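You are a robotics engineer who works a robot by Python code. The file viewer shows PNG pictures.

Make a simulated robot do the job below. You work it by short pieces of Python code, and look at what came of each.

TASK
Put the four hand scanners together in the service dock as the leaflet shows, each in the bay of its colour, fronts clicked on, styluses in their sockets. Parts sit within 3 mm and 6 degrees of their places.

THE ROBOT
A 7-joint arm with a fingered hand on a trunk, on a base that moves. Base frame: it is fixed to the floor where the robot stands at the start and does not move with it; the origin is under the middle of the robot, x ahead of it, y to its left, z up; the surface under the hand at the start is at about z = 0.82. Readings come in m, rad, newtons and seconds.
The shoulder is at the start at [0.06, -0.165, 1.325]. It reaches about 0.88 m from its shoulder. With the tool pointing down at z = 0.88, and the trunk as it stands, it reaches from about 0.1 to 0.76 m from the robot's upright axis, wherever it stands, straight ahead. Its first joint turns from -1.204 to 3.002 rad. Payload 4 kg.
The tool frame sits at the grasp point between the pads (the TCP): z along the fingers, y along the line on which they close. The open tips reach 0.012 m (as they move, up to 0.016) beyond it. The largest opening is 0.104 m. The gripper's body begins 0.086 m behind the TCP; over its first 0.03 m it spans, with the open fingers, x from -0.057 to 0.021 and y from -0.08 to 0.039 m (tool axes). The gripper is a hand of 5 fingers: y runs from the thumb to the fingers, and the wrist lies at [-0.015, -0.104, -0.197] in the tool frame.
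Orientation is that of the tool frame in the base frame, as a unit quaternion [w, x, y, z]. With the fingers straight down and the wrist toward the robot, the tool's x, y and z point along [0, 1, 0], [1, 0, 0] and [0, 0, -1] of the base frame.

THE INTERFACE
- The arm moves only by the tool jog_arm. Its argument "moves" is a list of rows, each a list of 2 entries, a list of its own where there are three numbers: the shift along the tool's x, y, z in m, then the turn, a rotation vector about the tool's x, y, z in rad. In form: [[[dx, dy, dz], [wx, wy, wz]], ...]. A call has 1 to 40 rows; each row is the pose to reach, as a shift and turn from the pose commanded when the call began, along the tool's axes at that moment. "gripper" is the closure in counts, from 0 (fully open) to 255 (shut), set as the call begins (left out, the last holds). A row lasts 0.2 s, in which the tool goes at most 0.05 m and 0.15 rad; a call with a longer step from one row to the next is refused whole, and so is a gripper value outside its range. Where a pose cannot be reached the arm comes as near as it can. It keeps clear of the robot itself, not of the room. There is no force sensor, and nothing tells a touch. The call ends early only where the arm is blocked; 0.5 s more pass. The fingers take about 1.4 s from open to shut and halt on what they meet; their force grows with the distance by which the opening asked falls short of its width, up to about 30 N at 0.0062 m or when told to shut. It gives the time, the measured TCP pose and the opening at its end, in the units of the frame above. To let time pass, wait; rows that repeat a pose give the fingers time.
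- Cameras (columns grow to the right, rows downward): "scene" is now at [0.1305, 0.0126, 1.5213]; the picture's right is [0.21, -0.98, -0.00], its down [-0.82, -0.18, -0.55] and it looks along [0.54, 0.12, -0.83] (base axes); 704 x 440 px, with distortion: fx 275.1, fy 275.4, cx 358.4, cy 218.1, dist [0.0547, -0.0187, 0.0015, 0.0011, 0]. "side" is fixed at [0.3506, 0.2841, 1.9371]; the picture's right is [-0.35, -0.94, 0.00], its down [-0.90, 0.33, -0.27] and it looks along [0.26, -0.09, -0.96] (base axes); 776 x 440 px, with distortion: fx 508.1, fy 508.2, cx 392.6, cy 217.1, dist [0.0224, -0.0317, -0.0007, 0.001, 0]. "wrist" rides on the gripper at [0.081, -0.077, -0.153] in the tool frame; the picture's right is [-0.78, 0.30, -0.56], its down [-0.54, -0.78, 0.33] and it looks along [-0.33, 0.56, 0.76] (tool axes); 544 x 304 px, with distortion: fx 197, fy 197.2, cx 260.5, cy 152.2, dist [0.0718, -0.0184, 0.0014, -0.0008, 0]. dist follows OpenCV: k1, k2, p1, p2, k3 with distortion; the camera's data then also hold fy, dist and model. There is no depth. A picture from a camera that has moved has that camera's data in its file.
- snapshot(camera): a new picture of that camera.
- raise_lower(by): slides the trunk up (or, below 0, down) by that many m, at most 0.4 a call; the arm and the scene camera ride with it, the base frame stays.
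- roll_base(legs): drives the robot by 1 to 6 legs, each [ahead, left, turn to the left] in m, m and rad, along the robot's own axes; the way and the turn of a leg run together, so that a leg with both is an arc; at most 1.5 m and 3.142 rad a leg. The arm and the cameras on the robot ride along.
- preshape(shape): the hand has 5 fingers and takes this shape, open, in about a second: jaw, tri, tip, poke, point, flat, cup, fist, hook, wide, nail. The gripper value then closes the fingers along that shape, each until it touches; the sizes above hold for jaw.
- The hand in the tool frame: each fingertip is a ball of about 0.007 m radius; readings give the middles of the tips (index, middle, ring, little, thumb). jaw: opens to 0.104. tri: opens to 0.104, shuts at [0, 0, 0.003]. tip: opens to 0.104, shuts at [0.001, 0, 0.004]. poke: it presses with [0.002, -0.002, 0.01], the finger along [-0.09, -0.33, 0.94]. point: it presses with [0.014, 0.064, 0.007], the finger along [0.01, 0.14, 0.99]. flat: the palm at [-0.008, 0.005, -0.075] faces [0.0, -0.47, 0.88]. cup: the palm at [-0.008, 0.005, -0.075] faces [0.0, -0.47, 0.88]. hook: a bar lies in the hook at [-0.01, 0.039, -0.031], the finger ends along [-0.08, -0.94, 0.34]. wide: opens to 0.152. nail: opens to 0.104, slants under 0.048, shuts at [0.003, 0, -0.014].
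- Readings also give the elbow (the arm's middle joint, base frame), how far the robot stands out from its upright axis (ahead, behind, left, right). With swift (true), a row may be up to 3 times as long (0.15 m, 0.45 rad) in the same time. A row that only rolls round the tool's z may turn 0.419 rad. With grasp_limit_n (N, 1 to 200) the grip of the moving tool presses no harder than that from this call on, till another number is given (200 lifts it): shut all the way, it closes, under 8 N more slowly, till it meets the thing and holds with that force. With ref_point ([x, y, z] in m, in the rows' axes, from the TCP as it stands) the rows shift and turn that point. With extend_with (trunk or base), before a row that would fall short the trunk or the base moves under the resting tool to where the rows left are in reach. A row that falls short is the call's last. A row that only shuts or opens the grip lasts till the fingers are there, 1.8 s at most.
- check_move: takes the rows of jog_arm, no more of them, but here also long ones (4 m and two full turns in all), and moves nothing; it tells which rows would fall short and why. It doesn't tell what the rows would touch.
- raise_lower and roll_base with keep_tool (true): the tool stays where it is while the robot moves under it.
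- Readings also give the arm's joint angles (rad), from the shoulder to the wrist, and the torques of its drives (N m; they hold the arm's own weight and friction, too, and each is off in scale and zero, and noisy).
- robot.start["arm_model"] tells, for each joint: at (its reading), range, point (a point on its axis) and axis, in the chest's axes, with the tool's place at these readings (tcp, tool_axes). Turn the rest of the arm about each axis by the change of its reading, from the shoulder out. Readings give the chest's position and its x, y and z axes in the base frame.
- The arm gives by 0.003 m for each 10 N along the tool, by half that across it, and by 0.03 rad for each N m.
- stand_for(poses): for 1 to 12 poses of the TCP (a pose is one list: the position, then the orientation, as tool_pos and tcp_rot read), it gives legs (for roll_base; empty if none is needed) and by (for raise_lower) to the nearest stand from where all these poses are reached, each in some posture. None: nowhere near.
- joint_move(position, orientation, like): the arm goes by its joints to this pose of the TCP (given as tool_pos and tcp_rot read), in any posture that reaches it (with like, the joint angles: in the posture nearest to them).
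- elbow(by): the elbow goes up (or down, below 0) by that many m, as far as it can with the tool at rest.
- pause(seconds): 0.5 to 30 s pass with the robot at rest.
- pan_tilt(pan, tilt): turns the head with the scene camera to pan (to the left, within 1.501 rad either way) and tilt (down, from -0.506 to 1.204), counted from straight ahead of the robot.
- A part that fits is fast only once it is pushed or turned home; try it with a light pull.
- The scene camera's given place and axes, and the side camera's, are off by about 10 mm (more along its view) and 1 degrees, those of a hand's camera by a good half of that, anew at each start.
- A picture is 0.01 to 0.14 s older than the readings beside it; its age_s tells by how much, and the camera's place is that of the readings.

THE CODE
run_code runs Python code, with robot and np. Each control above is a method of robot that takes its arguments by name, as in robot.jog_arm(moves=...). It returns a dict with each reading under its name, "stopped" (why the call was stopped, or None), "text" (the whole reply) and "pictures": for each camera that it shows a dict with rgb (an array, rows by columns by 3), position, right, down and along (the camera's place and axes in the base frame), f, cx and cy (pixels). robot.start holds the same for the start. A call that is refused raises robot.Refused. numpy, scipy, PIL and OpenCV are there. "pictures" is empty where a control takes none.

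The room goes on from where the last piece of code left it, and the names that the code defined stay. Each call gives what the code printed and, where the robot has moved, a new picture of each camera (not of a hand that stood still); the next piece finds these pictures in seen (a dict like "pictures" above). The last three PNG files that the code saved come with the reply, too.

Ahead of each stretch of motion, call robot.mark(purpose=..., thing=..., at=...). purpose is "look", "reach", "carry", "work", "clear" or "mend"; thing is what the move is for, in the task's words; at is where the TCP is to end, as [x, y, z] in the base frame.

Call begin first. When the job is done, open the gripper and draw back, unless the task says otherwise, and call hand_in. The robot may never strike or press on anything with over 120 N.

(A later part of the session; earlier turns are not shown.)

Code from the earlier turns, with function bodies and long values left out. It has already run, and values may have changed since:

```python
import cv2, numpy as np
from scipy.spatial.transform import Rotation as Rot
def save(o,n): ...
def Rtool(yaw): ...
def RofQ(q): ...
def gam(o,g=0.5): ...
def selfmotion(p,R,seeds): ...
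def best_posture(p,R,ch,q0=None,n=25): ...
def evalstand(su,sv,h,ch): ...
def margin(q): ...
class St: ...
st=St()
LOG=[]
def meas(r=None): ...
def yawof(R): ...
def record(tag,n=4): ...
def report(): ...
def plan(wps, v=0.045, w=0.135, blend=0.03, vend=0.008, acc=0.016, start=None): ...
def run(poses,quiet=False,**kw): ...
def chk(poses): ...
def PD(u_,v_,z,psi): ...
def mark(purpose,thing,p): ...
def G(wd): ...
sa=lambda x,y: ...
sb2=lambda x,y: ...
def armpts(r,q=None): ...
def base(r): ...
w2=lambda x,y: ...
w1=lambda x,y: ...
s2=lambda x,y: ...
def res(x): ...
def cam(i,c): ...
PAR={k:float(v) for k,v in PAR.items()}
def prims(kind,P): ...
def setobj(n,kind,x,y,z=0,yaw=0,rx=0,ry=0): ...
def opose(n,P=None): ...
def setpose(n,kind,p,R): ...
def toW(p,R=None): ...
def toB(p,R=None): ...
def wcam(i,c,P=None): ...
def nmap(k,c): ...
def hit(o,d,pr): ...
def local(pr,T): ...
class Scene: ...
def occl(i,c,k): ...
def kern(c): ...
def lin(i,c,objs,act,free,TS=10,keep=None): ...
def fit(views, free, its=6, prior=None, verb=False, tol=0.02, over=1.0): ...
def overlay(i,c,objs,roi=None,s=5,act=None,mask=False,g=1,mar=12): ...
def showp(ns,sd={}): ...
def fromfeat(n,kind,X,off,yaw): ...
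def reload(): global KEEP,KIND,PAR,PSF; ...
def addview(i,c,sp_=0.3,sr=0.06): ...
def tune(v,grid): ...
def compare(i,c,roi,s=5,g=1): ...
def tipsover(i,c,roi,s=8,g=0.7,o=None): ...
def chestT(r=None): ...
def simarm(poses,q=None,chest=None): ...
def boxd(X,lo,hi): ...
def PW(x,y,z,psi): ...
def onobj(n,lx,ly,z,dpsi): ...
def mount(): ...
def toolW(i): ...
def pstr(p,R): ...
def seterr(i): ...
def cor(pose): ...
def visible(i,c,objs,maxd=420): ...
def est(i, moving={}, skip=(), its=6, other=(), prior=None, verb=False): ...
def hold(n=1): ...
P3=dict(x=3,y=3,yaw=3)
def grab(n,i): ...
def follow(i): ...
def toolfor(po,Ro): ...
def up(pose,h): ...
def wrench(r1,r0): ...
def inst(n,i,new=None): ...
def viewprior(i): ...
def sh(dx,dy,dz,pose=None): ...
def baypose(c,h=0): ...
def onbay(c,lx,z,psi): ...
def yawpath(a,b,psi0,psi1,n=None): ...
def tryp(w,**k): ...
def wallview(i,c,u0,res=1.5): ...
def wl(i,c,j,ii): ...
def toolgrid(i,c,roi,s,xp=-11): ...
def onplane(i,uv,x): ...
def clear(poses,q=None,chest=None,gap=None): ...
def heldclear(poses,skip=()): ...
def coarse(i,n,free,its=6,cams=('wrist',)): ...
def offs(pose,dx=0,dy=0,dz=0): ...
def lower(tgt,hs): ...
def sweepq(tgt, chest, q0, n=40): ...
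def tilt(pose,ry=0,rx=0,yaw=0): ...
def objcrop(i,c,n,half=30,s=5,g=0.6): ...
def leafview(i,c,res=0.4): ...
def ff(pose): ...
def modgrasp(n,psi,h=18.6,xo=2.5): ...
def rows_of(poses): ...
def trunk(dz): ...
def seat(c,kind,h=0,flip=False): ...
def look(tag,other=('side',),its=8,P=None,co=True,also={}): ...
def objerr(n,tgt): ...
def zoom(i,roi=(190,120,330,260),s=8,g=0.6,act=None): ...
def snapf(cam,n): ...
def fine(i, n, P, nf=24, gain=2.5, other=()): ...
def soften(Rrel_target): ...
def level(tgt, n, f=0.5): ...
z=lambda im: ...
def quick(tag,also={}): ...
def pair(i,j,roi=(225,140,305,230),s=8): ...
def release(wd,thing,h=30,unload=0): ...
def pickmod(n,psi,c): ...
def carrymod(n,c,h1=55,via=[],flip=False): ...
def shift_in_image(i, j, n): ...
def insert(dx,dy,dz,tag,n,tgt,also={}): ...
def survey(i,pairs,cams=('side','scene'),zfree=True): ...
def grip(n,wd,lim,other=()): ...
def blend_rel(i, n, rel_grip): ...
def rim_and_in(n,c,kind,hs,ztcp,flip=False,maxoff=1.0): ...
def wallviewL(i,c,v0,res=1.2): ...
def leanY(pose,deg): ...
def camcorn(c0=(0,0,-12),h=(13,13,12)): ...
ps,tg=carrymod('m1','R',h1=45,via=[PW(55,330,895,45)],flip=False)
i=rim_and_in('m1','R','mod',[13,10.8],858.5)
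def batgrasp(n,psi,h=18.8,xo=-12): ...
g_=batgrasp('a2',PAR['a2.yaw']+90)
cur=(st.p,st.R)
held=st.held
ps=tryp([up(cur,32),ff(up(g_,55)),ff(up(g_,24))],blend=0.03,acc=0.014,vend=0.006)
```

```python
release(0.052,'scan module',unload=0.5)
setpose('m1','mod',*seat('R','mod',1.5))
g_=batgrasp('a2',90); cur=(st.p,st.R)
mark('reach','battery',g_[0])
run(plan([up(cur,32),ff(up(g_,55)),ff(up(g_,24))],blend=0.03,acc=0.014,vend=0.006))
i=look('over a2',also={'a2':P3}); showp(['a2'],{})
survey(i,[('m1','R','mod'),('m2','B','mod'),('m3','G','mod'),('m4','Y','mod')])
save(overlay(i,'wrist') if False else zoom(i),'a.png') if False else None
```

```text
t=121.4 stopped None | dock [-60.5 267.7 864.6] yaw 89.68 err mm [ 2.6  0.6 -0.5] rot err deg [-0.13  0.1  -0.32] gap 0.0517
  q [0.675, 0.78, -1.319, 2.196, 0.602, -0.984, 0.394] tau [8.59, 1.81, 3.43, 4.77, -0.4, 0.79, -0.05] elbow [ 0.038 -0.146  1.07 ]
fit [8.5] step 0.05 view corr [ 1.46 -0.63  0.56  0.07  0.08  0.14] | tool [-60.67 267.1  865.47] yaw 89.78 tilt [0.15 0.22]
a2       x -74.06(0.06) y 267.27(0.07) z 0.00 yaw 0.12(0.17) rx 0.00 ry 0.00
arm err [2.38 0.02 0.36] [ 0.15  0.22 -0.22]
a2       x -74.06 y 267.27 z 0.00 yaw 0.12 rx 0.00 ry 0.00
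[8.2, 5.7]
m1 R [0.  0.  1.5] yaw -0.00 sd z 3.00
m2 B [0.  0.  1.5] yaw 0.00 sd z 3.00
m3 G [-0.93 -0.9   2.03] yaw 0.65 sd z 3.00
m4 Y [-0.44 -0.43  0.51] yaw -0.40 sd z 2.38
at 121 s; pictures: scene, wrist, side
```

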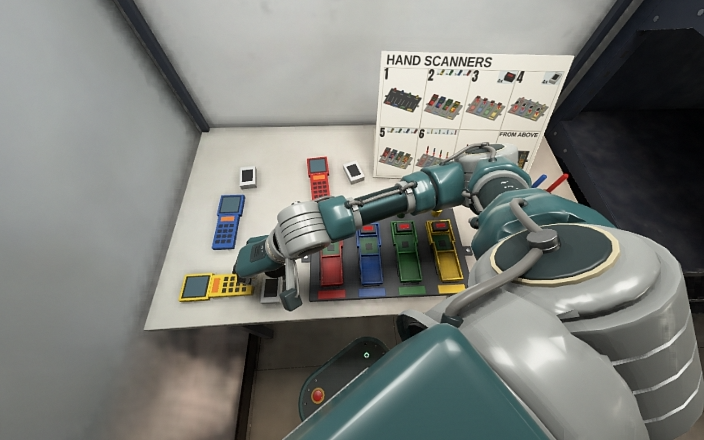

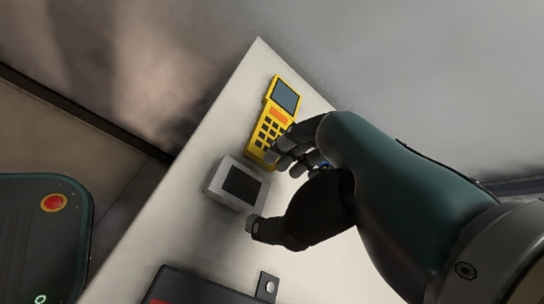

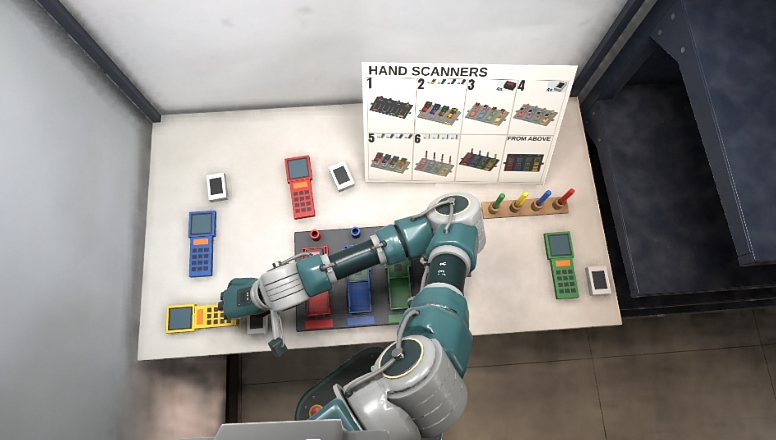

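```python
def pickbat(n,psi,xo=-12):
    g_=batgrasp(n,psi,18.8,xo); mark('reach','battery',g_[0])
    run(plan([cor(g_)],vend=0.004,acc=0.007)); i=grip(n,0.034,12); return i
i=pickbat('a2',90.1)
print(st.rel[0], np.degrees(Rot.from_matrix(st.rel[1]).as_rotvec()))
save(zoom(i),'a.png')
```

```text
t=122.5 stopped None | dock [-63.  266.6 840.4] yaw 90.25 err mm [ 1.5 -0.7  1. ] rot err deg [ 0.23  0.46 -0.07] gap 0.0517
  q [0.635, 0.768, -1.339, 2.14, 0.565, -0.925, 0.37] tau [8.14, 2.65, 3.34, 5.04, -0.48, 0.81, 0.01] elbow [ 0.03  -0.147  1.062]
t=124.0 stopped None | dock [-63.  266.6 840.6] yaw 90.25 err mm [ 1.5 -0.7  1.2] rot err deg [ 0.23  0.46 -0.07] gap 0.0363
  q [0.635, 0.768, -1.339, 2.14, 0.565, -0.925, 0.372] tau [8.34, 2.41, 3.45, 5.16, -0.38, 0.68, -0.05] elbow [ 0.03  -0.147  1.062]
[[0.0062, 0.0248, 0.0042], [-0.0114, 0.0254, 0.0035], [-0.027, 0.0202, -0.0005], [-0.0427, 0.0223, -0.0126], [-0.0001, -0.0255, 0.0016]]
fit [9.5] step 0.09 view corr [ 0.48 -1.05  1.37  0.26  0.07  0.06] | tool [-62.82 267.76 839.78] yaw 90.30 tilt [0.28 0.27]
a2       x -73.86(0.06) y 267.90(0.07) z 0.00 yaw 0.81(0.18) rx 0.00 ry 0.00
fit [9.5] step 0.04 view corr [ 0.56 -1.22  1.51  0.26  0.09  0.08] | tool [-62.84 267.62 839.88] yaw 90.32 tilt [0.28 0.3 ]
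a2       x -73.92(0.12) y 267.70(0.14) z 0.21(0.26) yaw 0.82(0.18) rx 0.00 ry 0.00
in hand [10.99  0.05 18.73] [ 0.5  -0.3  -0.29]
[10.98657429  0.05159919 18.7281632 ] [  0.78946264 179.69703857   0.44956471]
at 124 s; pictures: scene, wrist, side, a.png
```

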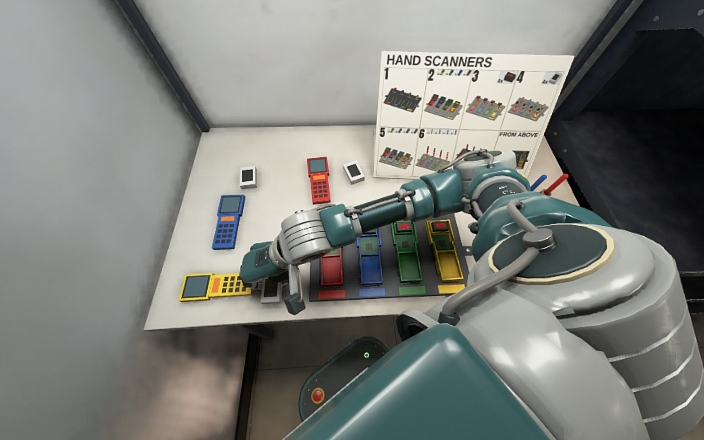

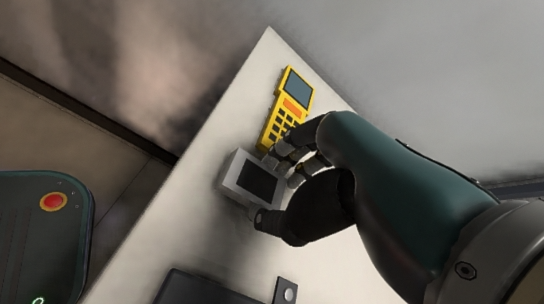

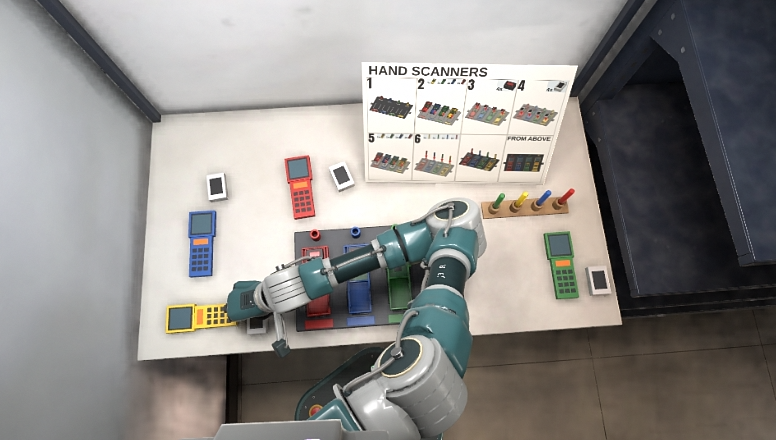

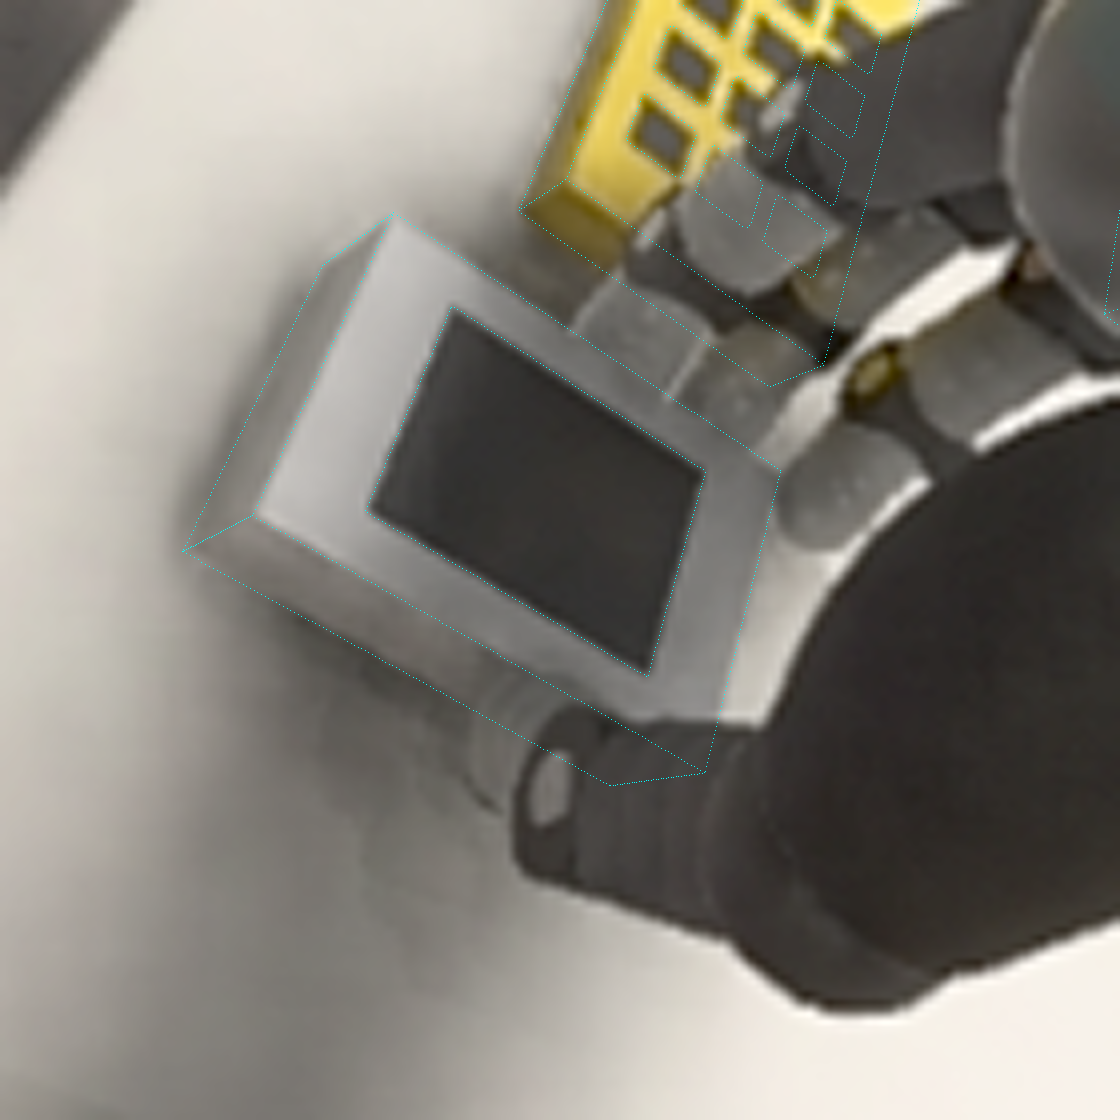

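```python
def carrybat(n,c,h1=50,via=[],flip=False):
    st.rel0=(st.rel[0]+[0.1,-0.4,0.2],st.rel[1]); st.rel=st.rel0
    tg=toolfor(*seat(c,'bat',flip=flip)); cur=(st.p,st.R)
    ps=tryp([up(cur,h1)]+via+[ff(up(tg,42)),ff(up(tg,17))],blend=0.025,acc=0.013,vend=0.006); heldclear(ps)
    return ps,tg
ps,tg=carrybat('a2','R'); print(toW(*tg)[0])
```

```text
sim ok True q_end [ 0.58  1.27 -1.31  2.34  0.73 -0.65  0.23] margin 0.13 maxstep 0.16 elbow [   9. -274. 1169.] {}
8 every row is in reach

held {'dock': 16.8, 'bR': 6.2}
[-31.02402071 135.30703806 852.47438593]
at 124 s; pictures: scene, wrist, side
```

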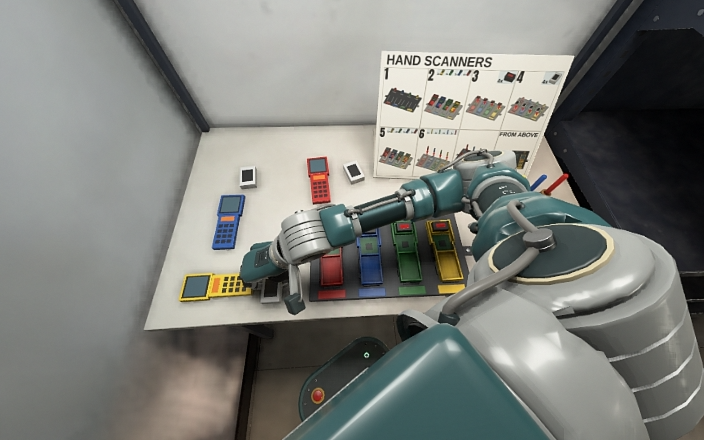

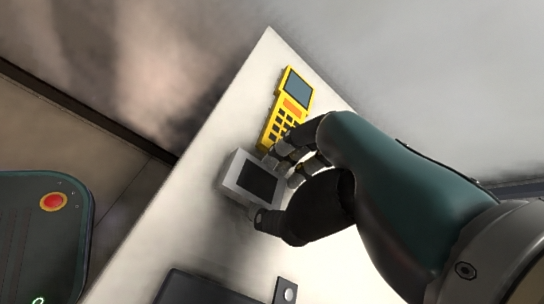

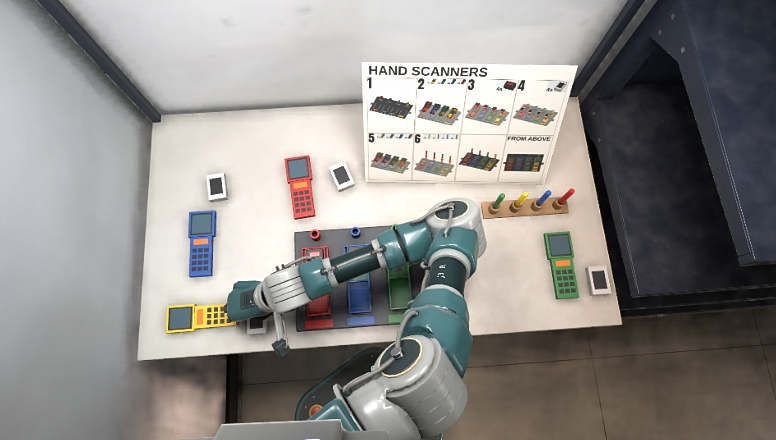

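```python
mark('carry','battery',tg[0]); run(ps); i=look('over bat R'); objerr('a2',seat('R','bat')); save(zoom(i),'a.png')
print(robot.start['arm_model'] if False else [j['range'] for j in robot.start['arm_model']['joints']] if 'joints' in robot.start['arm_model'] else robot.start['arm_model'])
```

```text
t=126.1 stopped None | dock [-30.4 134.6 870. ] yaw 89.21 err mm [ 1.4 -0.1 -0.8] rot err deg [-0.03  0.32 -0.2 ] gap 0.0362
  q [0.585, 1.258, -1.323, 2.34, 0.719, -0.651, 0.244] tau [5.68, 6.21, 2.98, 4.34, -0.26, 0.74, 0.01] elbow [ 0.01  -0.271  1.167]
fit [8.6] step 0.04 view corr [-0.79 -0.87 -0.68  0.07 -0.21  0.06] | tool [-30.85 135.54 870.47] yaw 89.18 tilt [0.35 0.46]
fit [8.0, 10.6] step 0.02 view corr [-0.67 -0.94 -0.72  0.09 -0.18  0.07] | tool [-30.81 135.53 870.4 ] yaw 89.18 tilt [0.36 0.49]
a2       x -41.29(0.13) y 136.38(0.13) z 29.68(0.24) yaw -1.03(0.17) rx 0.44(0.26) ry -1.87(0.26)
in hand [10.32  0.57 19.81] [-0.2  -2.37  0.09]
arm err [ 1.01  0.83 -0.37] [ 0.07  0.19 -0.23]
a2 off target [ 0.92  1.21 17.08] rot xyz [ 0.42 -1.88 -0.94]
{'at': [1.409, 0.97913, -1.48178, 2.24921, 0.84945, -1.40761, 1.31161], 'range': [[-1.15192, 2.96706], [-0.40143, 2.56563], [-2.56563, 2.56563], [0.03491, 2.51327], [-2.86234, 2.86234], [-2.00713, 2.00713], [-3.00197, 3.00197]], 'point': [[0.057, -0.0913, 0.0003], [0.057, -0.1613, 0.0005], [0.1132, -0.246, -0.0083], [0.2609, -0.4325, -0.0298], [0.3107, -0.3408, -0.0297], [0.3762, -0.1333, -0.0256], [0.4094, -0.1336, -0.0694]], 'axis': [[0.0, -1.0, 0.0028], [-0.1589, -0.0027, -0.9873], [0.5507, -0.8302, -0.0863], [0.0855, -0.0468, 0.9952], [0.3008, 0.9535, 0.019], [0.7697, -0.2545, 0.5855], [0.6045, -0.0044, -0.7966]], 'slides': [False, False, False, False, False, False, False], 'tcp': [0.4813, -0.1194, -0.2226],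 'tool_axes': [[0.0012, 1.0, -0.0046], [1.0, -0.0011, 0.0034], [0.0034, -0.0046, -1.0]]}
at 126 s; pictures: scene, wrist, side, a.png
```

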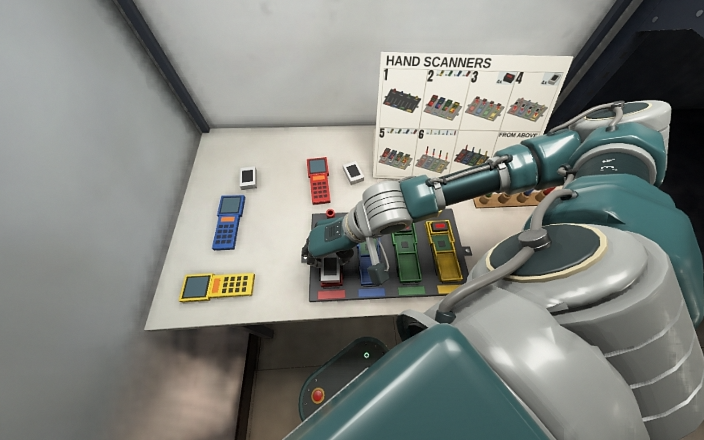

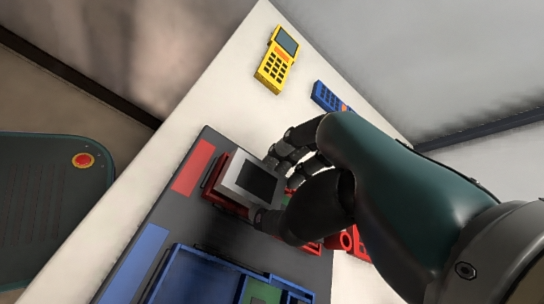

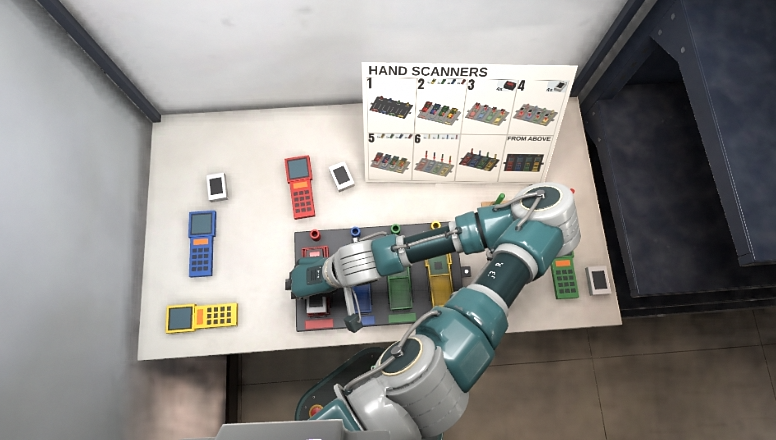

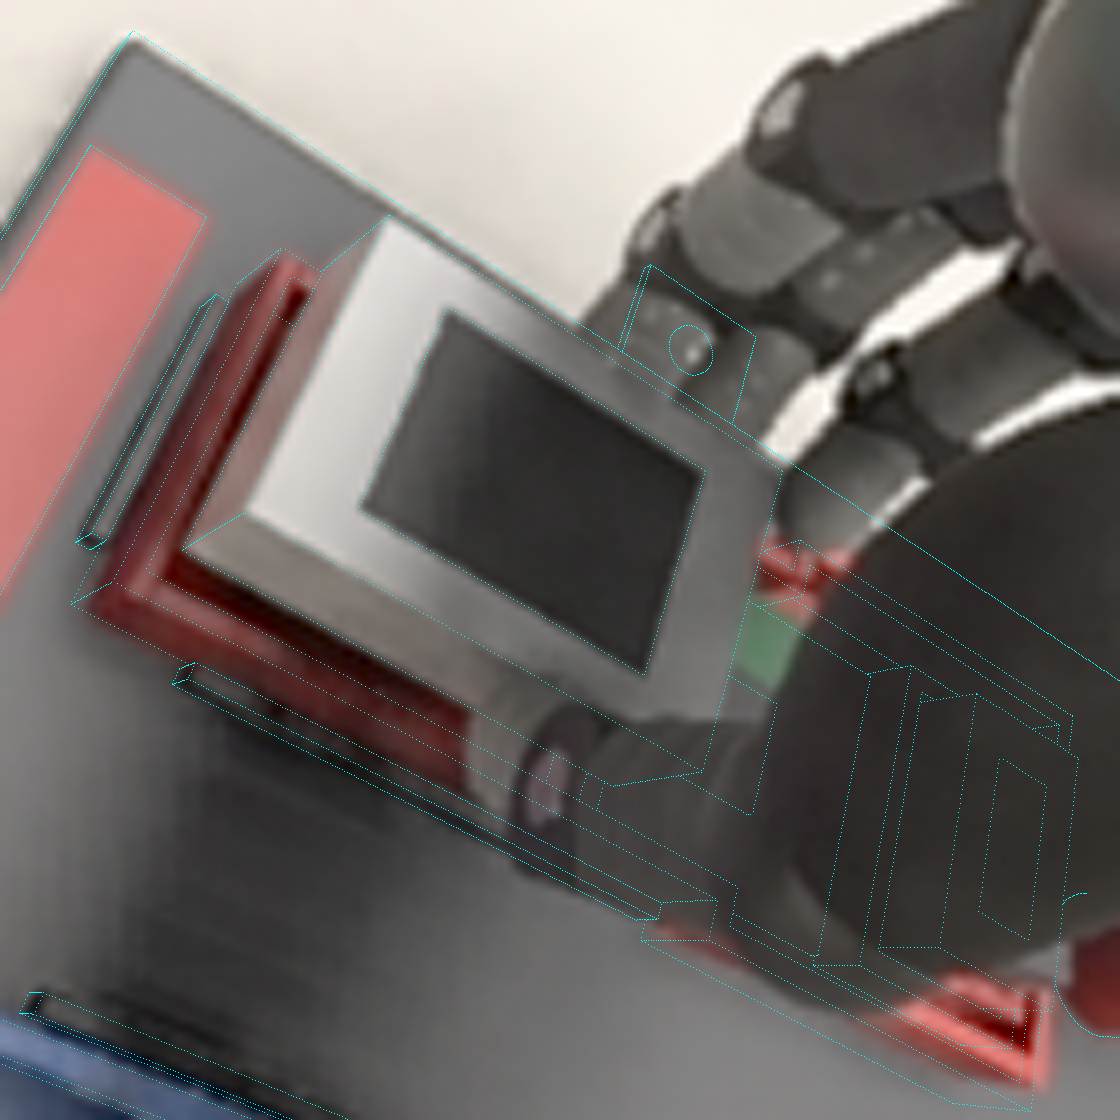

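```python
i=rim_and_in('a2','R','bat',[15,12.8],858.3)
```

```text
t=126.9 stopped None | dock [-31.5 133.3 866.6] yaw 90.02 err mm [ 0.9 -0.4  0.3] rot err deg [ 0.25  0.55 -0.1 ] gap 0.0358
  q [0.595, 1.258, -1.335, 2.321, 0.768, -0.63, 0.199] tau [6.06, 7.21, 3.06, 4.28, -0.19, 0.93, -0.03] elbow [ 0.009 -0.273  1.17 ]
fit [8.6] step 0.03 view corr [-0.52  0.04  0.12  0.15 -0.17  0.09] | tool [-31.41 134.8  866.04] yaw 90.01 tilt [0.42 1.59]
arm err [ 1.01  1.09 -0.29]
image shift px [-0.09  0.73] tool xy [-0.17 -0.7 ]
a2 off target [ 0.11 -0.36 12.91] rot xyz [ 0.5  -0.77 -0.11]
not centred, waiting
at 127 s; pictures: scene, wrist, side
```

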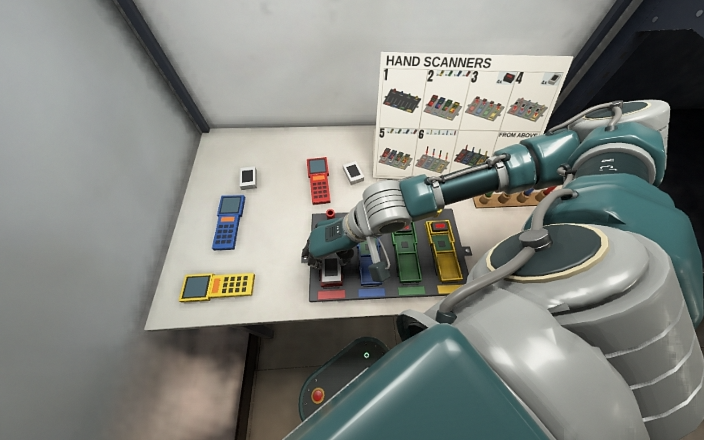

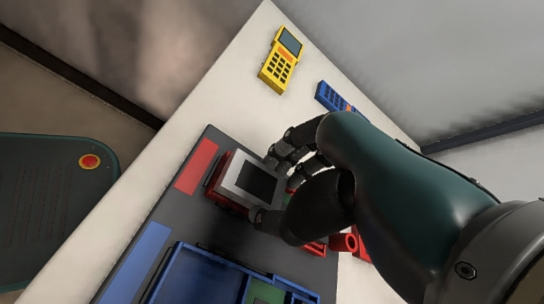

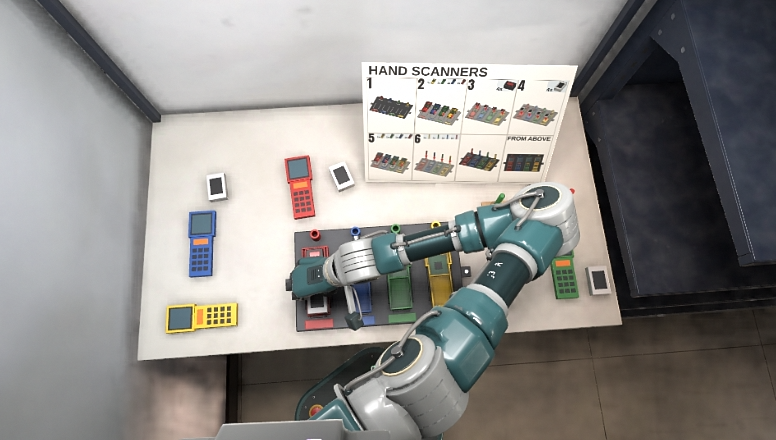

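```python
i0=i; i=look('rim bat R again',co=False); objerr('a2',seat('R','bat')); save(zoom(i),'a.png'); save(pair(i0-1,i),'b.png'); print(st.r['fingertips'], LOG[i0-1]['r']['fingertips'])
```

```text
fit [8.9] step 0.03 view corr [-0.57  0.07  0.16  0.15 -0.18  0.08] | tool [-31.43 134.8  866.08] yaw 90.00 tilt [0.42 1.59]
fit [8.1, 11.0] step 0.03 view corr [-0.5   0.11  0.25  0.14 -0.16  0.08] | tool [-31.42 134.82 866.12] yaw 90.00 tilt [0.41 1.61]
a2       x -42.17(0.13) y 134.92(0.16) z 25.60(0.23) yaw 0.72(0.16) rx 0.84(0.28) ry -0.89(0.26)
in hand [10.19 -0.04 19.81] [ 0.72 -2.49  0.41]
arm err [ 0.99  1.11 -0.2 ] [ 0.35  0.37 -0.11]
a2 off target [ 0.05 -0.25 13.  ] rot xyz [ 0.84 -0.88  0.81]
[[0.0062, 0.0248, 0.0042], [-0.0114, 0.0261, 0.0031], [-0.027, 0.0202, -0.0005], [-0.0427, 0.0223, -0.0126], [-0.0003, -0.0249, 0.0019]] [[0.0062, 0.0248, 0.0042], [-0.0114, 0.0254, 0.0035], [-0.027, 0.0202, -0.0005], [-0.0427, 0.0223, -0.0126], [0.0002, -0.0256, 0.0029]]
at 127 s; pictures: a.png, b.png
```

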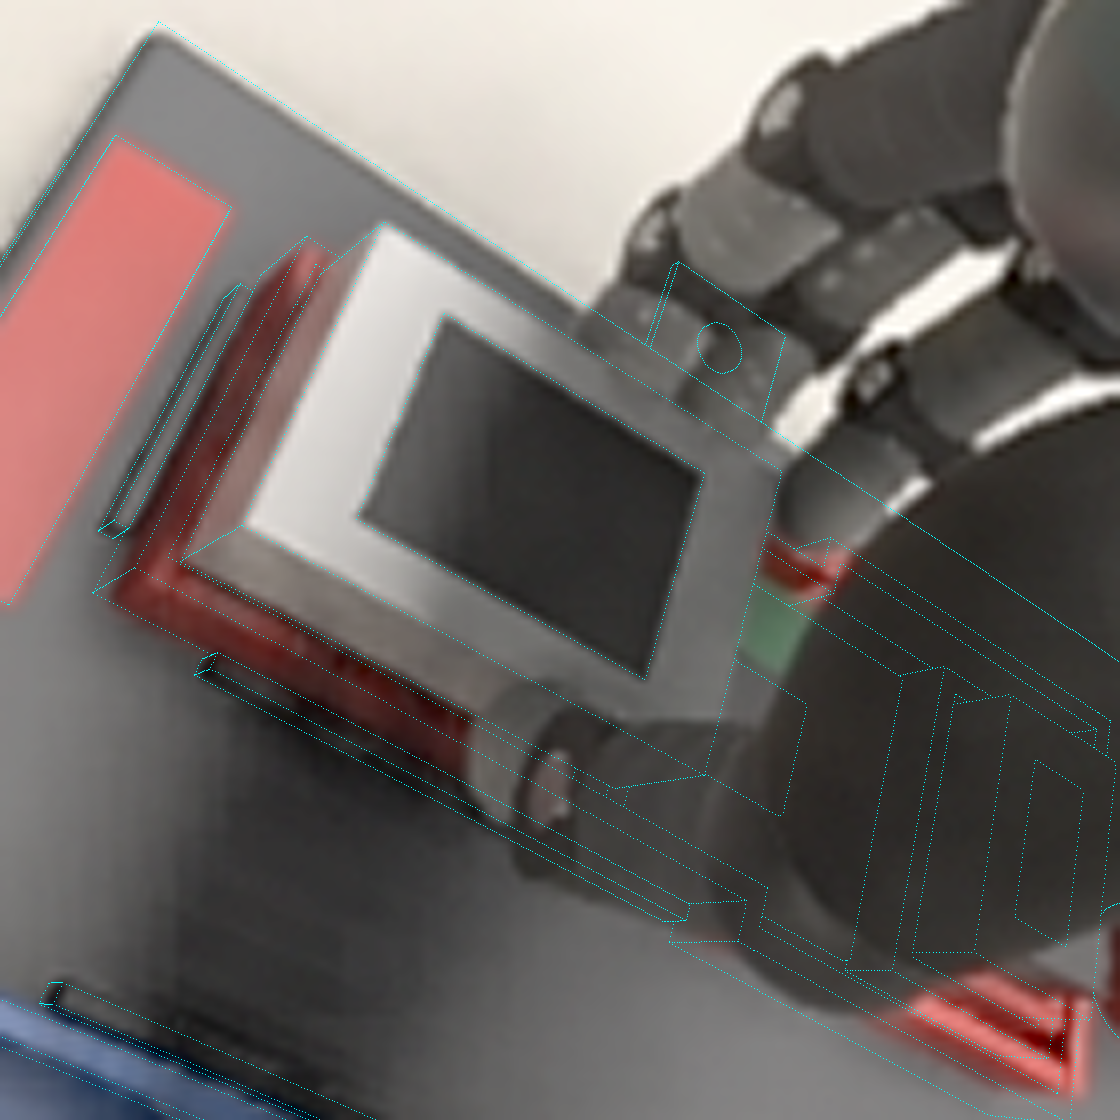

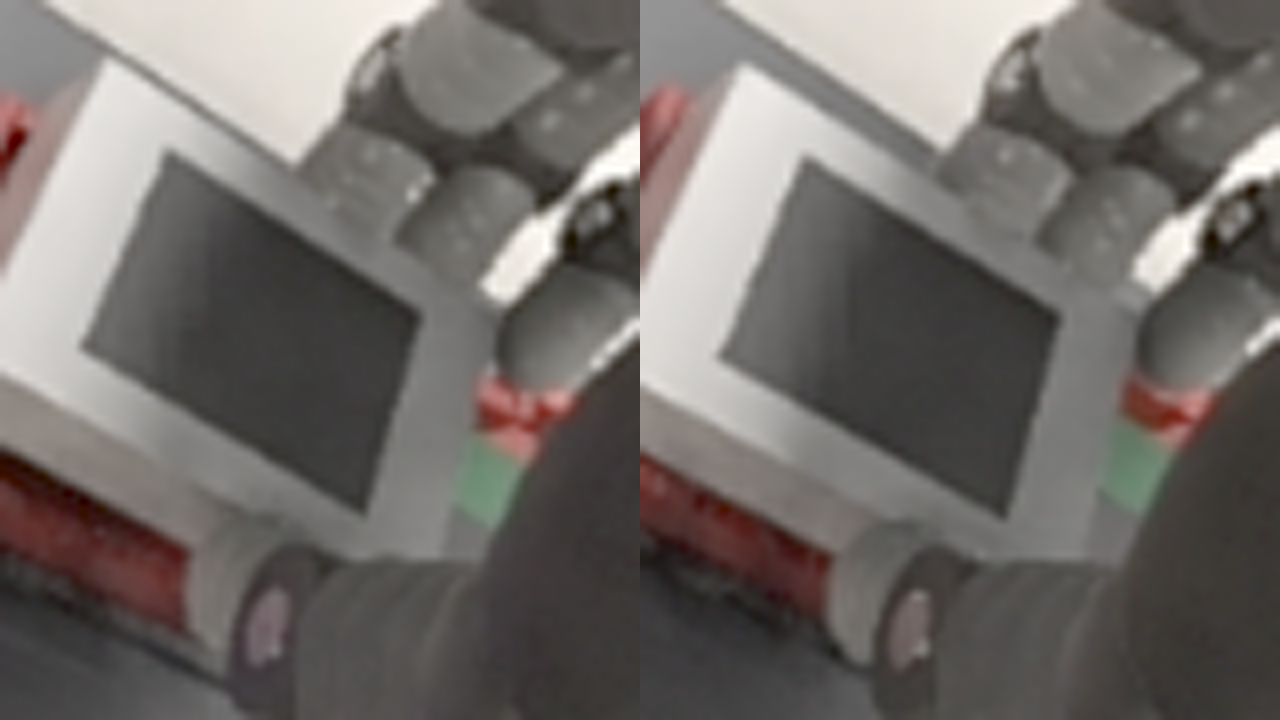

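```python
def keep_tilt(tgt,n,f=1.0):
    R=opose(n)[1]; w=Rot.from_matrix(R@tgt[1].T).as_rotvec(); w[:2]*=f; w[2]=0; return (tgt[0],Rot.from_rotvec(w).as_matrix()@tgt[1])
def go_in(n,c,kind,ztcp,flip=False,f=0.6,tag=None):
    j=len(LOG)-1; tgt=seat(c,kind,flip=flip); h0=(opose(n)[0]-tgt[0])[2]; dz=toolW(j)[0][2]-ztcp
    run(lower(keep_tilt(tgt,n,f),[h0-0.4,h0-0.45*dz,h0-0.8*dz,h0-dz])); z0=toolW(j)[0][2]
    i=quick(tag or 'in %s %s'%(kind,c)); print('went down %.1f of %.1f'%(z0-toolW(i)[0][2],dz)); shift_in_image(j,i,n); objerr(n,tgt); wrench(st.r,LOG[j]['r']); save(pair(j,i),'a.png'); return i
i=go_in('a2','R','bat',858.3)
```

```text
t=128.0 stopped None | dock [-30.7 134.2 858.3] yaw 89.21 err mm [ 1.6  0.2 -0.1] rot err deg [ 0.33  0.27 -0.09] gap 0.0358
  q [0.578, 1.244, -1.335, 2.304, 0.74, -0.628, 0.222] tau [5.48, 6.87, 2.89, 4.25, -0.17, 0.85, -0.06] elbow [ 0.009 -0.27   1.163]
fit [8.2] step 0.01 view corr [-0.48 -0.08 -0.5   0.08 -0.14 -0.08] | tool [-30.72 135.11 858.5 ] yaw 89.17 tilt [0.09 1.68]
arm err [1.62 1.19 0.07]
went down 7.6 of 7.8
image shift px [-0.09  0.33] tool xy [-0.03 -0.34]
a2 off target [0.72 0.08 5.4 ] rot xyz [ 0.5  -0.81 -0.03]
F [ 0.6 -0.8  1.1] M [ 0.13  0.08 -0.  ] | F only [ 0.3 -0.3  1.2]
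at 128 s; pictures: scene, wrist, side, a.png
```

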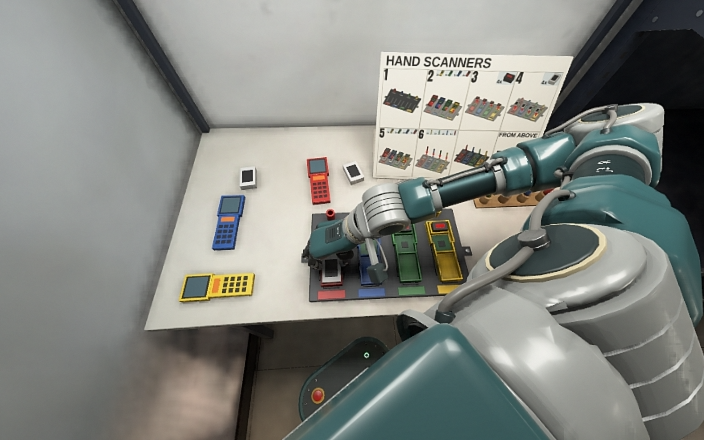

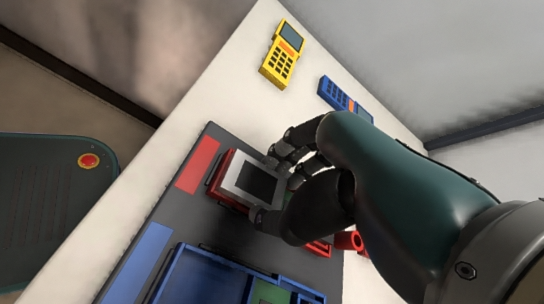

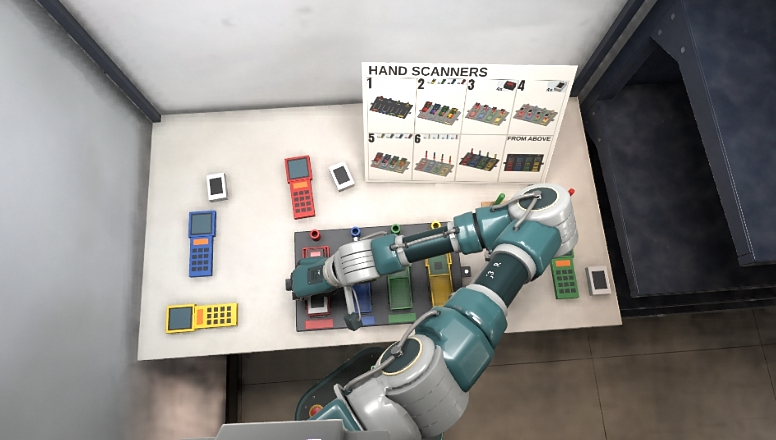

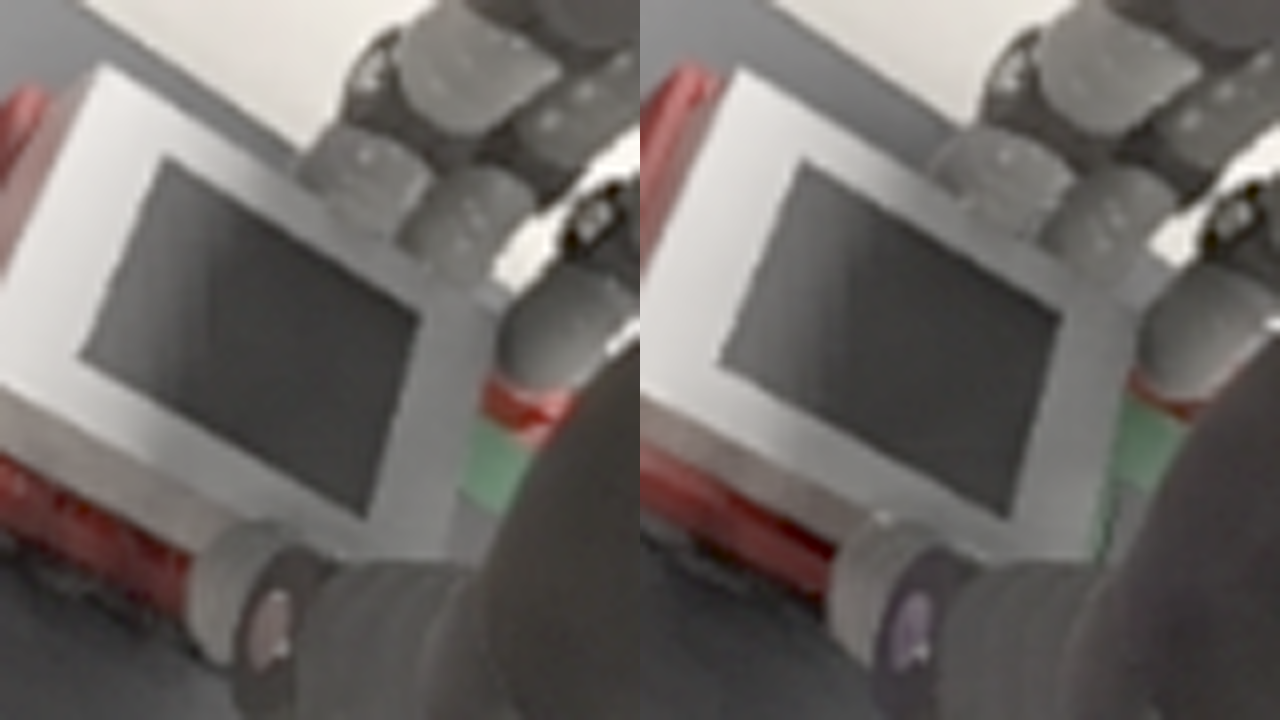

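```python
cur=(st.p,st.R)
for n,c in(('a1','B'),('a3','B'),('a3','G')):
    g_=batgrasp(n,PAR[n+'.yaw']+90); p,R=seat(c,'bat'); t_=PW(p[0]+11,p[1],858,90)
    ps=plan([up(cur,35),up(g_,55),g_,up(g_,55),up(t_,40),t_]); print(n,c); clear(ps)
```

```text
a1 B
sim ok True q_end [ 0.56  1.53 -1.47  2.33  0.78 -0.35  0.06] margin 0.11 maxstep 0.24 elbow [ -24. -320. 1242.] {}
a3 B
sim ok True q_end [ 0.61  1.53 -1.52  2.33  0.78 -0.35  0.07] margin 0.12 maxstep 0.33 elbow [ -24. -320. 1242.] {'leaflet': (-9, 'fore'), 'wallB': (79, 'fore')}
a3 G
sim ok True q_end [ 0.51  1.76 -1.57  2.27  1.82 -0.11 -1.08] margin 0.17 maxstep 0.33 elbow [ -59. -341. 1308.] {'leaflet': (-6, 'fore'), 'wallB': (79, 'fore')}
at 128 s; pictures: none, as the robot has not moved
```

```python
def chain(legs,dz=0,q=None,start=None,ch=None,gap=0.052):
    pc,Rc=ch or chestT(); ch=(pc+[0,0,dz],Rc); cur=start or (st.p,st.R)
    if dz: cur=(cur[0]+[0,0,dz],cur[1])
    for name,w in legs:
        ps=plan(w,start=cur); print('  %-10s %2d'%(name,len(ps)),end=' '); q=clear(ps,q,ch,gap); cur=ps[-1]
    return q,cur,ch
def psi_of(pose): R=toW(*pose)[1]; return np.degrees(np.arctan2(R[1,1],R[0,1]))
def bt(c,psi,xo=-11):
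    p,R=seat(c,'bat'); q=p+Rtool(np.radians(psi))@[xo,0,0]; return PW(q[0],q[1],858,psi)
cur=(st.p,st.R); g1=batgrasp('a1',97); tB=bt('B',90)
q1,c1,ch1=chain([('a1',[up(cur,35),up(g1,55),g1]),('B',[up(g1,55),up(tB,40),tB]),('up',[up(tB,5)])])
for dz in(0.06,0.1,0.14):
  for p3,p4 in((110,90),(20,0),(-70,-90),(20,-90),(110,0)):
    print('dz',dz,p3,p4)
    x3=-12 if p3!=20 else -2; x4=-12 if p4!=0 else -2
    g3=batgrasp('a3',p3,xo=x3); tG=bt('G',p3-20,x3); g4=batgrasp('a4',p4,xo=x4); tY=bt('Y',p4,x4)
    chain([('a3',[up(g3,80),g3]),('G',[up(g3,70),up(tG,45),tG]),('a4',[up(tG,45),up(g4,55),g4]),('Y',[up(g4,55),up(tY,40),tY])],dz,q1,c1)
```

```text
.19] margin 0.02 maxstep 0.16 elbow [ -37. -310. 1225.] {'leaflet': (9, 'knuck')}
  a4         17 sim ok True q_end [ 1.    1.83 -2.5   1.69  0.47 -0.66  3.  ] margin 0.00 maxstep 0.38 elbow [-105. -363. 1356.] {'shelfMid': (7, 'fing')}
  Y          13 sim ok False q_end [ 1.54  1.59 -2.57  2.29  0.84 -1.37  3.  ] margin 0.00 maxstep 0.27 elbow [ -36. -329. 1312.] {'shelfMid': (19, 'fing')}
dz 0.06 110 0
  a3         11 sim ok True q_end [ 0.84  0.9  -1.25  0.98  2.08 -1.05 -1.66] margin 0.21 maxstep 0.32 elbow [  60. -167. 1184.] {'leaflet': (-16, 'fore'), 'wallB': (79, 'fore')}
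  G          12 sim ok True q_end [ 0.48  1.6  -1.63  2.12  2.   -0.03 -1.31] margin 0.32 maxstep 0.20 elbow [ -36. -329. 1319.] {'leaflet': (-9, 'fore'), 'wallB': (79, 'fore')}
  a4         17 sim ok True q_end [ 1.74  2.49 -2.48  1.32  2.7  -0.38 -1.5 ] margin 0.05 maxstep 0.47 elbow [-323. -364. 1269.] {'shelfUp': (42, 'fore'), 'shelfMid': (14, 'fing')}
  Y          13 sim ok True q_end [ 1.    1.52 -2.57  2.31  2.59  1.23 -0.65] margin 0.00 maxstep 0.53 elbow [ -28. -322. 1299.] {'shelfUp': (47, 'fore'), 'shelfMid': (25, 'fing')}
dz 0.1 110 90
  a3         11 sim ok True q_end [ 0.81  0.81 -1.26  0.82  2.12 -1.04 -1.77] margin 0.21 maxstep 0.34 elbow [  58. -142. 1203.] {'leaflet': (-16, 'fore'), 'wallB': (79, 'fore')}
  G          12 sim ok False q_end [-0.05  1.48 -1.13  2.    2.38 -0.03 -1.73] margin 0.43 maxstep 0.41 elbow [ -36. -325. 1321.] {'leaflet': (-9, 'fore'), 'wallB': (79, 'fore')}
  a4         15 sim ok False q_end [ 2.71  2.16 -2.56  0.12  1.69 -1.64 -2.77] margin 0.00 maxstep 0.62 elbow [-117. -320. 1200.] {'shelfUp': (-26, 'fore'), 'shelfMid': (17, 'thumb')}
  Y          13 sim ok False q_end [ 2.97  2.43 -2.57  0.03  1.7  -1.84 -2.83] margin 0.00 maxstep 0.08 elbow [-121. -253. 1119.] {'shelfUp': (-11, 'fore'), 'shelfMid': (18, 'thumb')}
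dz 0.1 20 0
  a3         14 sim ok True q_end [ 0.56  1.01 -1.21  1.54  0.32 -0.7   1.28] margin 0.18 maxstep 0.19 elbow [  20. -220. 1206.] {'leaflet': (7, 'knuck')}
  G          12 sim ok True q_end [ 0.01  1.23 -1.38  2.24 -0.39 -1.35  2.19] margin 0.14 maxstep 0.16 elbow [ -50. -306. 1237.] {'leaflet': (9, 'knuck')}
  a4         15 sim ok False q_end [ 1.95  2.56 -2.46  1.2  -0.76  0.46  1.77] margin 0.00 maxstep 1.22 elbow [-330. -345. 1251.] {'shelfUp': (71, 'fore'), 'shelfMid': (14, 'fing')}
  Y          13 sim ok False q_end [ 1.84  2.57 -2.57  2.23  0.56 -0.63  0.66] margin 0.00 maxstep 0.48 elbow [-342. -350. 1279.] {'shelfUp': (47, 'fore'), 'shelfMid': (25, 'fing')}
dz 0.1 -70 -90
  a3         25 sim ok True q_end [ 0.63  0.61 -1.02  1.24  0.42 -1.73  2.34] margin 0.11 maxstep 0.29 elbow [  26. -100. 1142.] {'leaflet': (0, 'fing')}
  G          12 sim ok False q_end [-0.15  0.82 -0.74  2.1   0.38 -2.01  3.  ] margin 0.00 maxstep 0.27 elbow [-111. -257. 1128.] {'leaflet': (4, 'fing')}
  a4         15 sim ok False q_end [-1.04  0.49  0.7   1.57  0.28 -1.07  1.8 ] margin 0.00 maxstep 0.38 elbow [-337. -321. 1206.] {'shelfMid': (7, 'fing')}
  Y          13 sim ok True q_end [-0.65  0.33  0.04  2.15 -0.21 -1.9   2.22] margin 0.01 maxstep 0.12 elbow [-313. -233. 1100.] {'shelfMid': (19, 'fing')}
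dz 0.1 20 -90
  a3         14 sim ok True q_end [ 0.56  1.01 -1.21  1.54  0.32 -0.7   1.28] margin 0.18 maxstep 0.19 elbow [  20. -220. 1206.] {'leaflet': (7, 'knuck')}
  G          12 sim ok True q_end [ 0.01  1.23 -1.38  2.24 -0.39 -1.35  2.19] margin 0.14 maxstep 0.16 elbow [ -50. -306. 1237.] {'leaflet': (9, 'knuck')}
  a4         17 sim ok False q_end [ 0.98  1.68 -2.57  1.57  0.6  -0.58  3.  ] margin 0.00 maxstep 0.57 elbow [ -66. -347. 1369.] {'shelfMid': (7, 'fing')}
  Y          13 sim ok False q_end [ 1.44  1.4  -2.57  2.12  0.96 -1.2   3.  ] margin 0.00 maxstep 0.19 elbow [  11. -291. 1344.] {'shelfMid': (19, 'fing')}
dz 0.1 110 0
  a3         11 sim ok True q_end [ 0.81  0.81 -1.26  0.82  2.12 -1.04 -1.77] margin 0.21 maxstep 0.34 elbow [  58. -142. 1203.] {'leaflet': (-16, 'fore'), 'wallB': (79, 'fore')}
  G          12 sim ok False q_end [-0.05  1.48 -1.13  2.    2.38 -0.03 -1.73] margin 0.43 maxstep 0.41 elbow [ -36. -325. 1321.] {'leaflet': (-9, 'fore'), 'wallB': (79, 'fore')}
  a4         17 sim ok False q_end [ 1.88  2.49 -2.57  1.2   2.71 -0.4  -1.58] margin 0.00 maxstep 0.97 elbow [-313. -358. 1272.] {'shelfUp': (42, 'fore'), 'shelfMid': (14, 'fing')}
  Y          13 sim ok False q_end [ 0.92  1.34 -2.56  2.18  2.61  1.29 -0.51] margin 0.00 maxstep 1.01 elbow [   4. -289. 1302.] {'shelfUp': (47, 'fore'), 'shelfMid': (25, 'fing')}
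dz 0.14 110 90
  a3         11 sim ok True q_end [ 0.79  0.68 -1.25  0.58  2.16 -1.07 -1.91] margin 0.22 maxstep 0.36 elbow [  54. -105. 1220.] {'leaflet': (-16, 'fore'), 'wallB': (79, 'fore')}
  G          12 sim ok True q_end [-0.13  1.37 -1.05  1.87  2.33 -0.07 -1.74] margin 0.53 maxstep 0.38 elbow [ -46. -323. 1322.] {'leaflet': (-9, 'fore'), 'wallB': (79, 'fore')}
  a4         15 sim ok False q_end [-0.32  0.97 -0.25  0.03  2.42 -1.6  -2.8 ] margin 0.00 maxstep 0.88 elbow [-110. -301. 1216.] {'shelfUp': (-27, 'fore'), 'shelfMid': (17, 'thumb')}
  Y          13 sim ok False q_end [-0.96  0.84  0.22  1.75  1.75 -0.73 -1.64] margin 0.00 maxstep 0.55 elbow [-230. -352. 1264.] {'shelfUp': (-24, 'fore'), 'shelfMid': (18, 'thumb')}
dz 0.14 20 0
  a3         14 sim ok True q_end [ 0.5   0.93 -1.18  1.41  0.25 -0.63  1.28] margin 0.19 maxstep 0.20 elbow [  12. -204. 1221.] {'leaflet': (7, 'knuck')}
  G          12 sim ok True q_end [-0.09  1.14 -1.28  2.1  -0.43 -1.28  2.18] margin 0.27 maxstep 0.15 elbow [ -68. -303. 1250.] {'leaflet': (9, 'knuck')}
  a4         15 sim ok False q_end [ 0.65  1.51 -2.57  1.54 -0.8  -0.84  3.  ] margin 0.00 maxstep 0.78 elbow [ -35. -326. 1373.] {'shelfUp': (75, 'wrist'), 'shelfMid': (14, 'fing')}
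  Y          13 sim ok False q_end [ 0.78  1.23 -2.46  2.05 -0.51 -1.29  2.71] margin 0.00 maxstep 0.14 elbow [  13. -269. 1308.] {'shelfUp': (77, 'wrist'), 'shelfMid': (25, 'fing')}
dz 0.14 -70 -90
  a3         25 sim ok True q_end [ 0.6   0.53 -1.    1.09  0.37 -1.63  2.33] margin 0.17 maxstep 0.29 elbow [  15.  -81. 1167.] {'leaflet': (0, 'fing')}
  G          12 sim ok False q_end [-0.12  0.75 -0.79  1.96  0.33 -1.96  3.  ] margin 0.00 maxstep 0.22 elbow [-118. -241. 1151.] {'leaflet': (4, 'fing')}
  a4         15 sim ok False q_end [-1.13  1.33 -0.34  1.44  0.46 -0.65  3.  ] margin 0.00 maxstep 0.26 elbow [-105. -359. 1355.] {'shelfMid': (7, 'fing')}
  Y          13 sim ok False q_end [-0.46  0.87 -0.5   2.02  0.27 -1.79  2.88] margin 0.00 maxstep 0.24 elbow [-157. -303. 1198.] {'shelfMid': (19, 'fing')}
dz 0.14 20 -90
  a3         14 sim ok True q_end [ 0.5   0.93 -1.18  1.41  0.25 -0.63  1.28] margin 0.19 maxstep 0.20 elbow [  12. -204. 1221.] {'leaflet': (7, 'knuck')}
  G          12 sim ok True q_end [-0.09  1.14 -1.28  2.1  -0.43 -1.28  2.18] margin 0.27 maxstep 0.15 elbow [ -68. -303. 1250.] {'leaflet': (9, 'knuck')}
  a4         17 sim ok False q_end [-1.13  1.33 -0.34  1.44  0.46 -0.65  3.  ] margin 0.00 maxstep 0.86 elbow [-105. -359. 1355.] {'shelfMid': (7, 'fing')}
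  Y          13 sim ok False q_end [-0.46  0.87 -0.5   2.02  0.27 -1.79  2.88] margin 0.00 maxstep 0.24 elbow [-157. -303. 1198.] {'shelfMid': (19, 'fing')}
dz 0.14 110 0
  a3         11 sim ok True q_end [ 0.79  0.68 -1.25  0.58  2.16 -1.07 -1.91] margin 0.22 maxstep 0.36 elbow [  54. -105. 1220.] {'leaflet': (-16, 'fore'), 'wallB': (79, 'fore')}
  G          12 sim ok True q_end [-0.13  1.37 -1.05  1.87  2.33 -0.07 -1.74] margin 0.53 maxstep 0.38 elbow [ -46. -323. 1322.] {'leaflet': (-9, 'fore'), 'wallB': (79, 'fore')}
  a4         17 sim ok False q_end [-1.12  0.67  0.47  1.04  2.81 -0.43 -1.71] margin 0.00 maxstep 0.91 elbow [-296. -350. 1280.] {'shelfUp': (57, 'fore'), 'shelfMid': (14, 'fing')}
  Y          13 sim ok True q_end [-0.82 -0.18  0.58  2.05  0.37 -0.63 -0.1 ] margin 0.00 maxstep 0.45 elbow [-446. -127. 1166.] {'shelfUp': (47, 'fore'), 'shelfMid': (25, 'fing')}
at 128 s; pictures: none, as the robot has not moved
```

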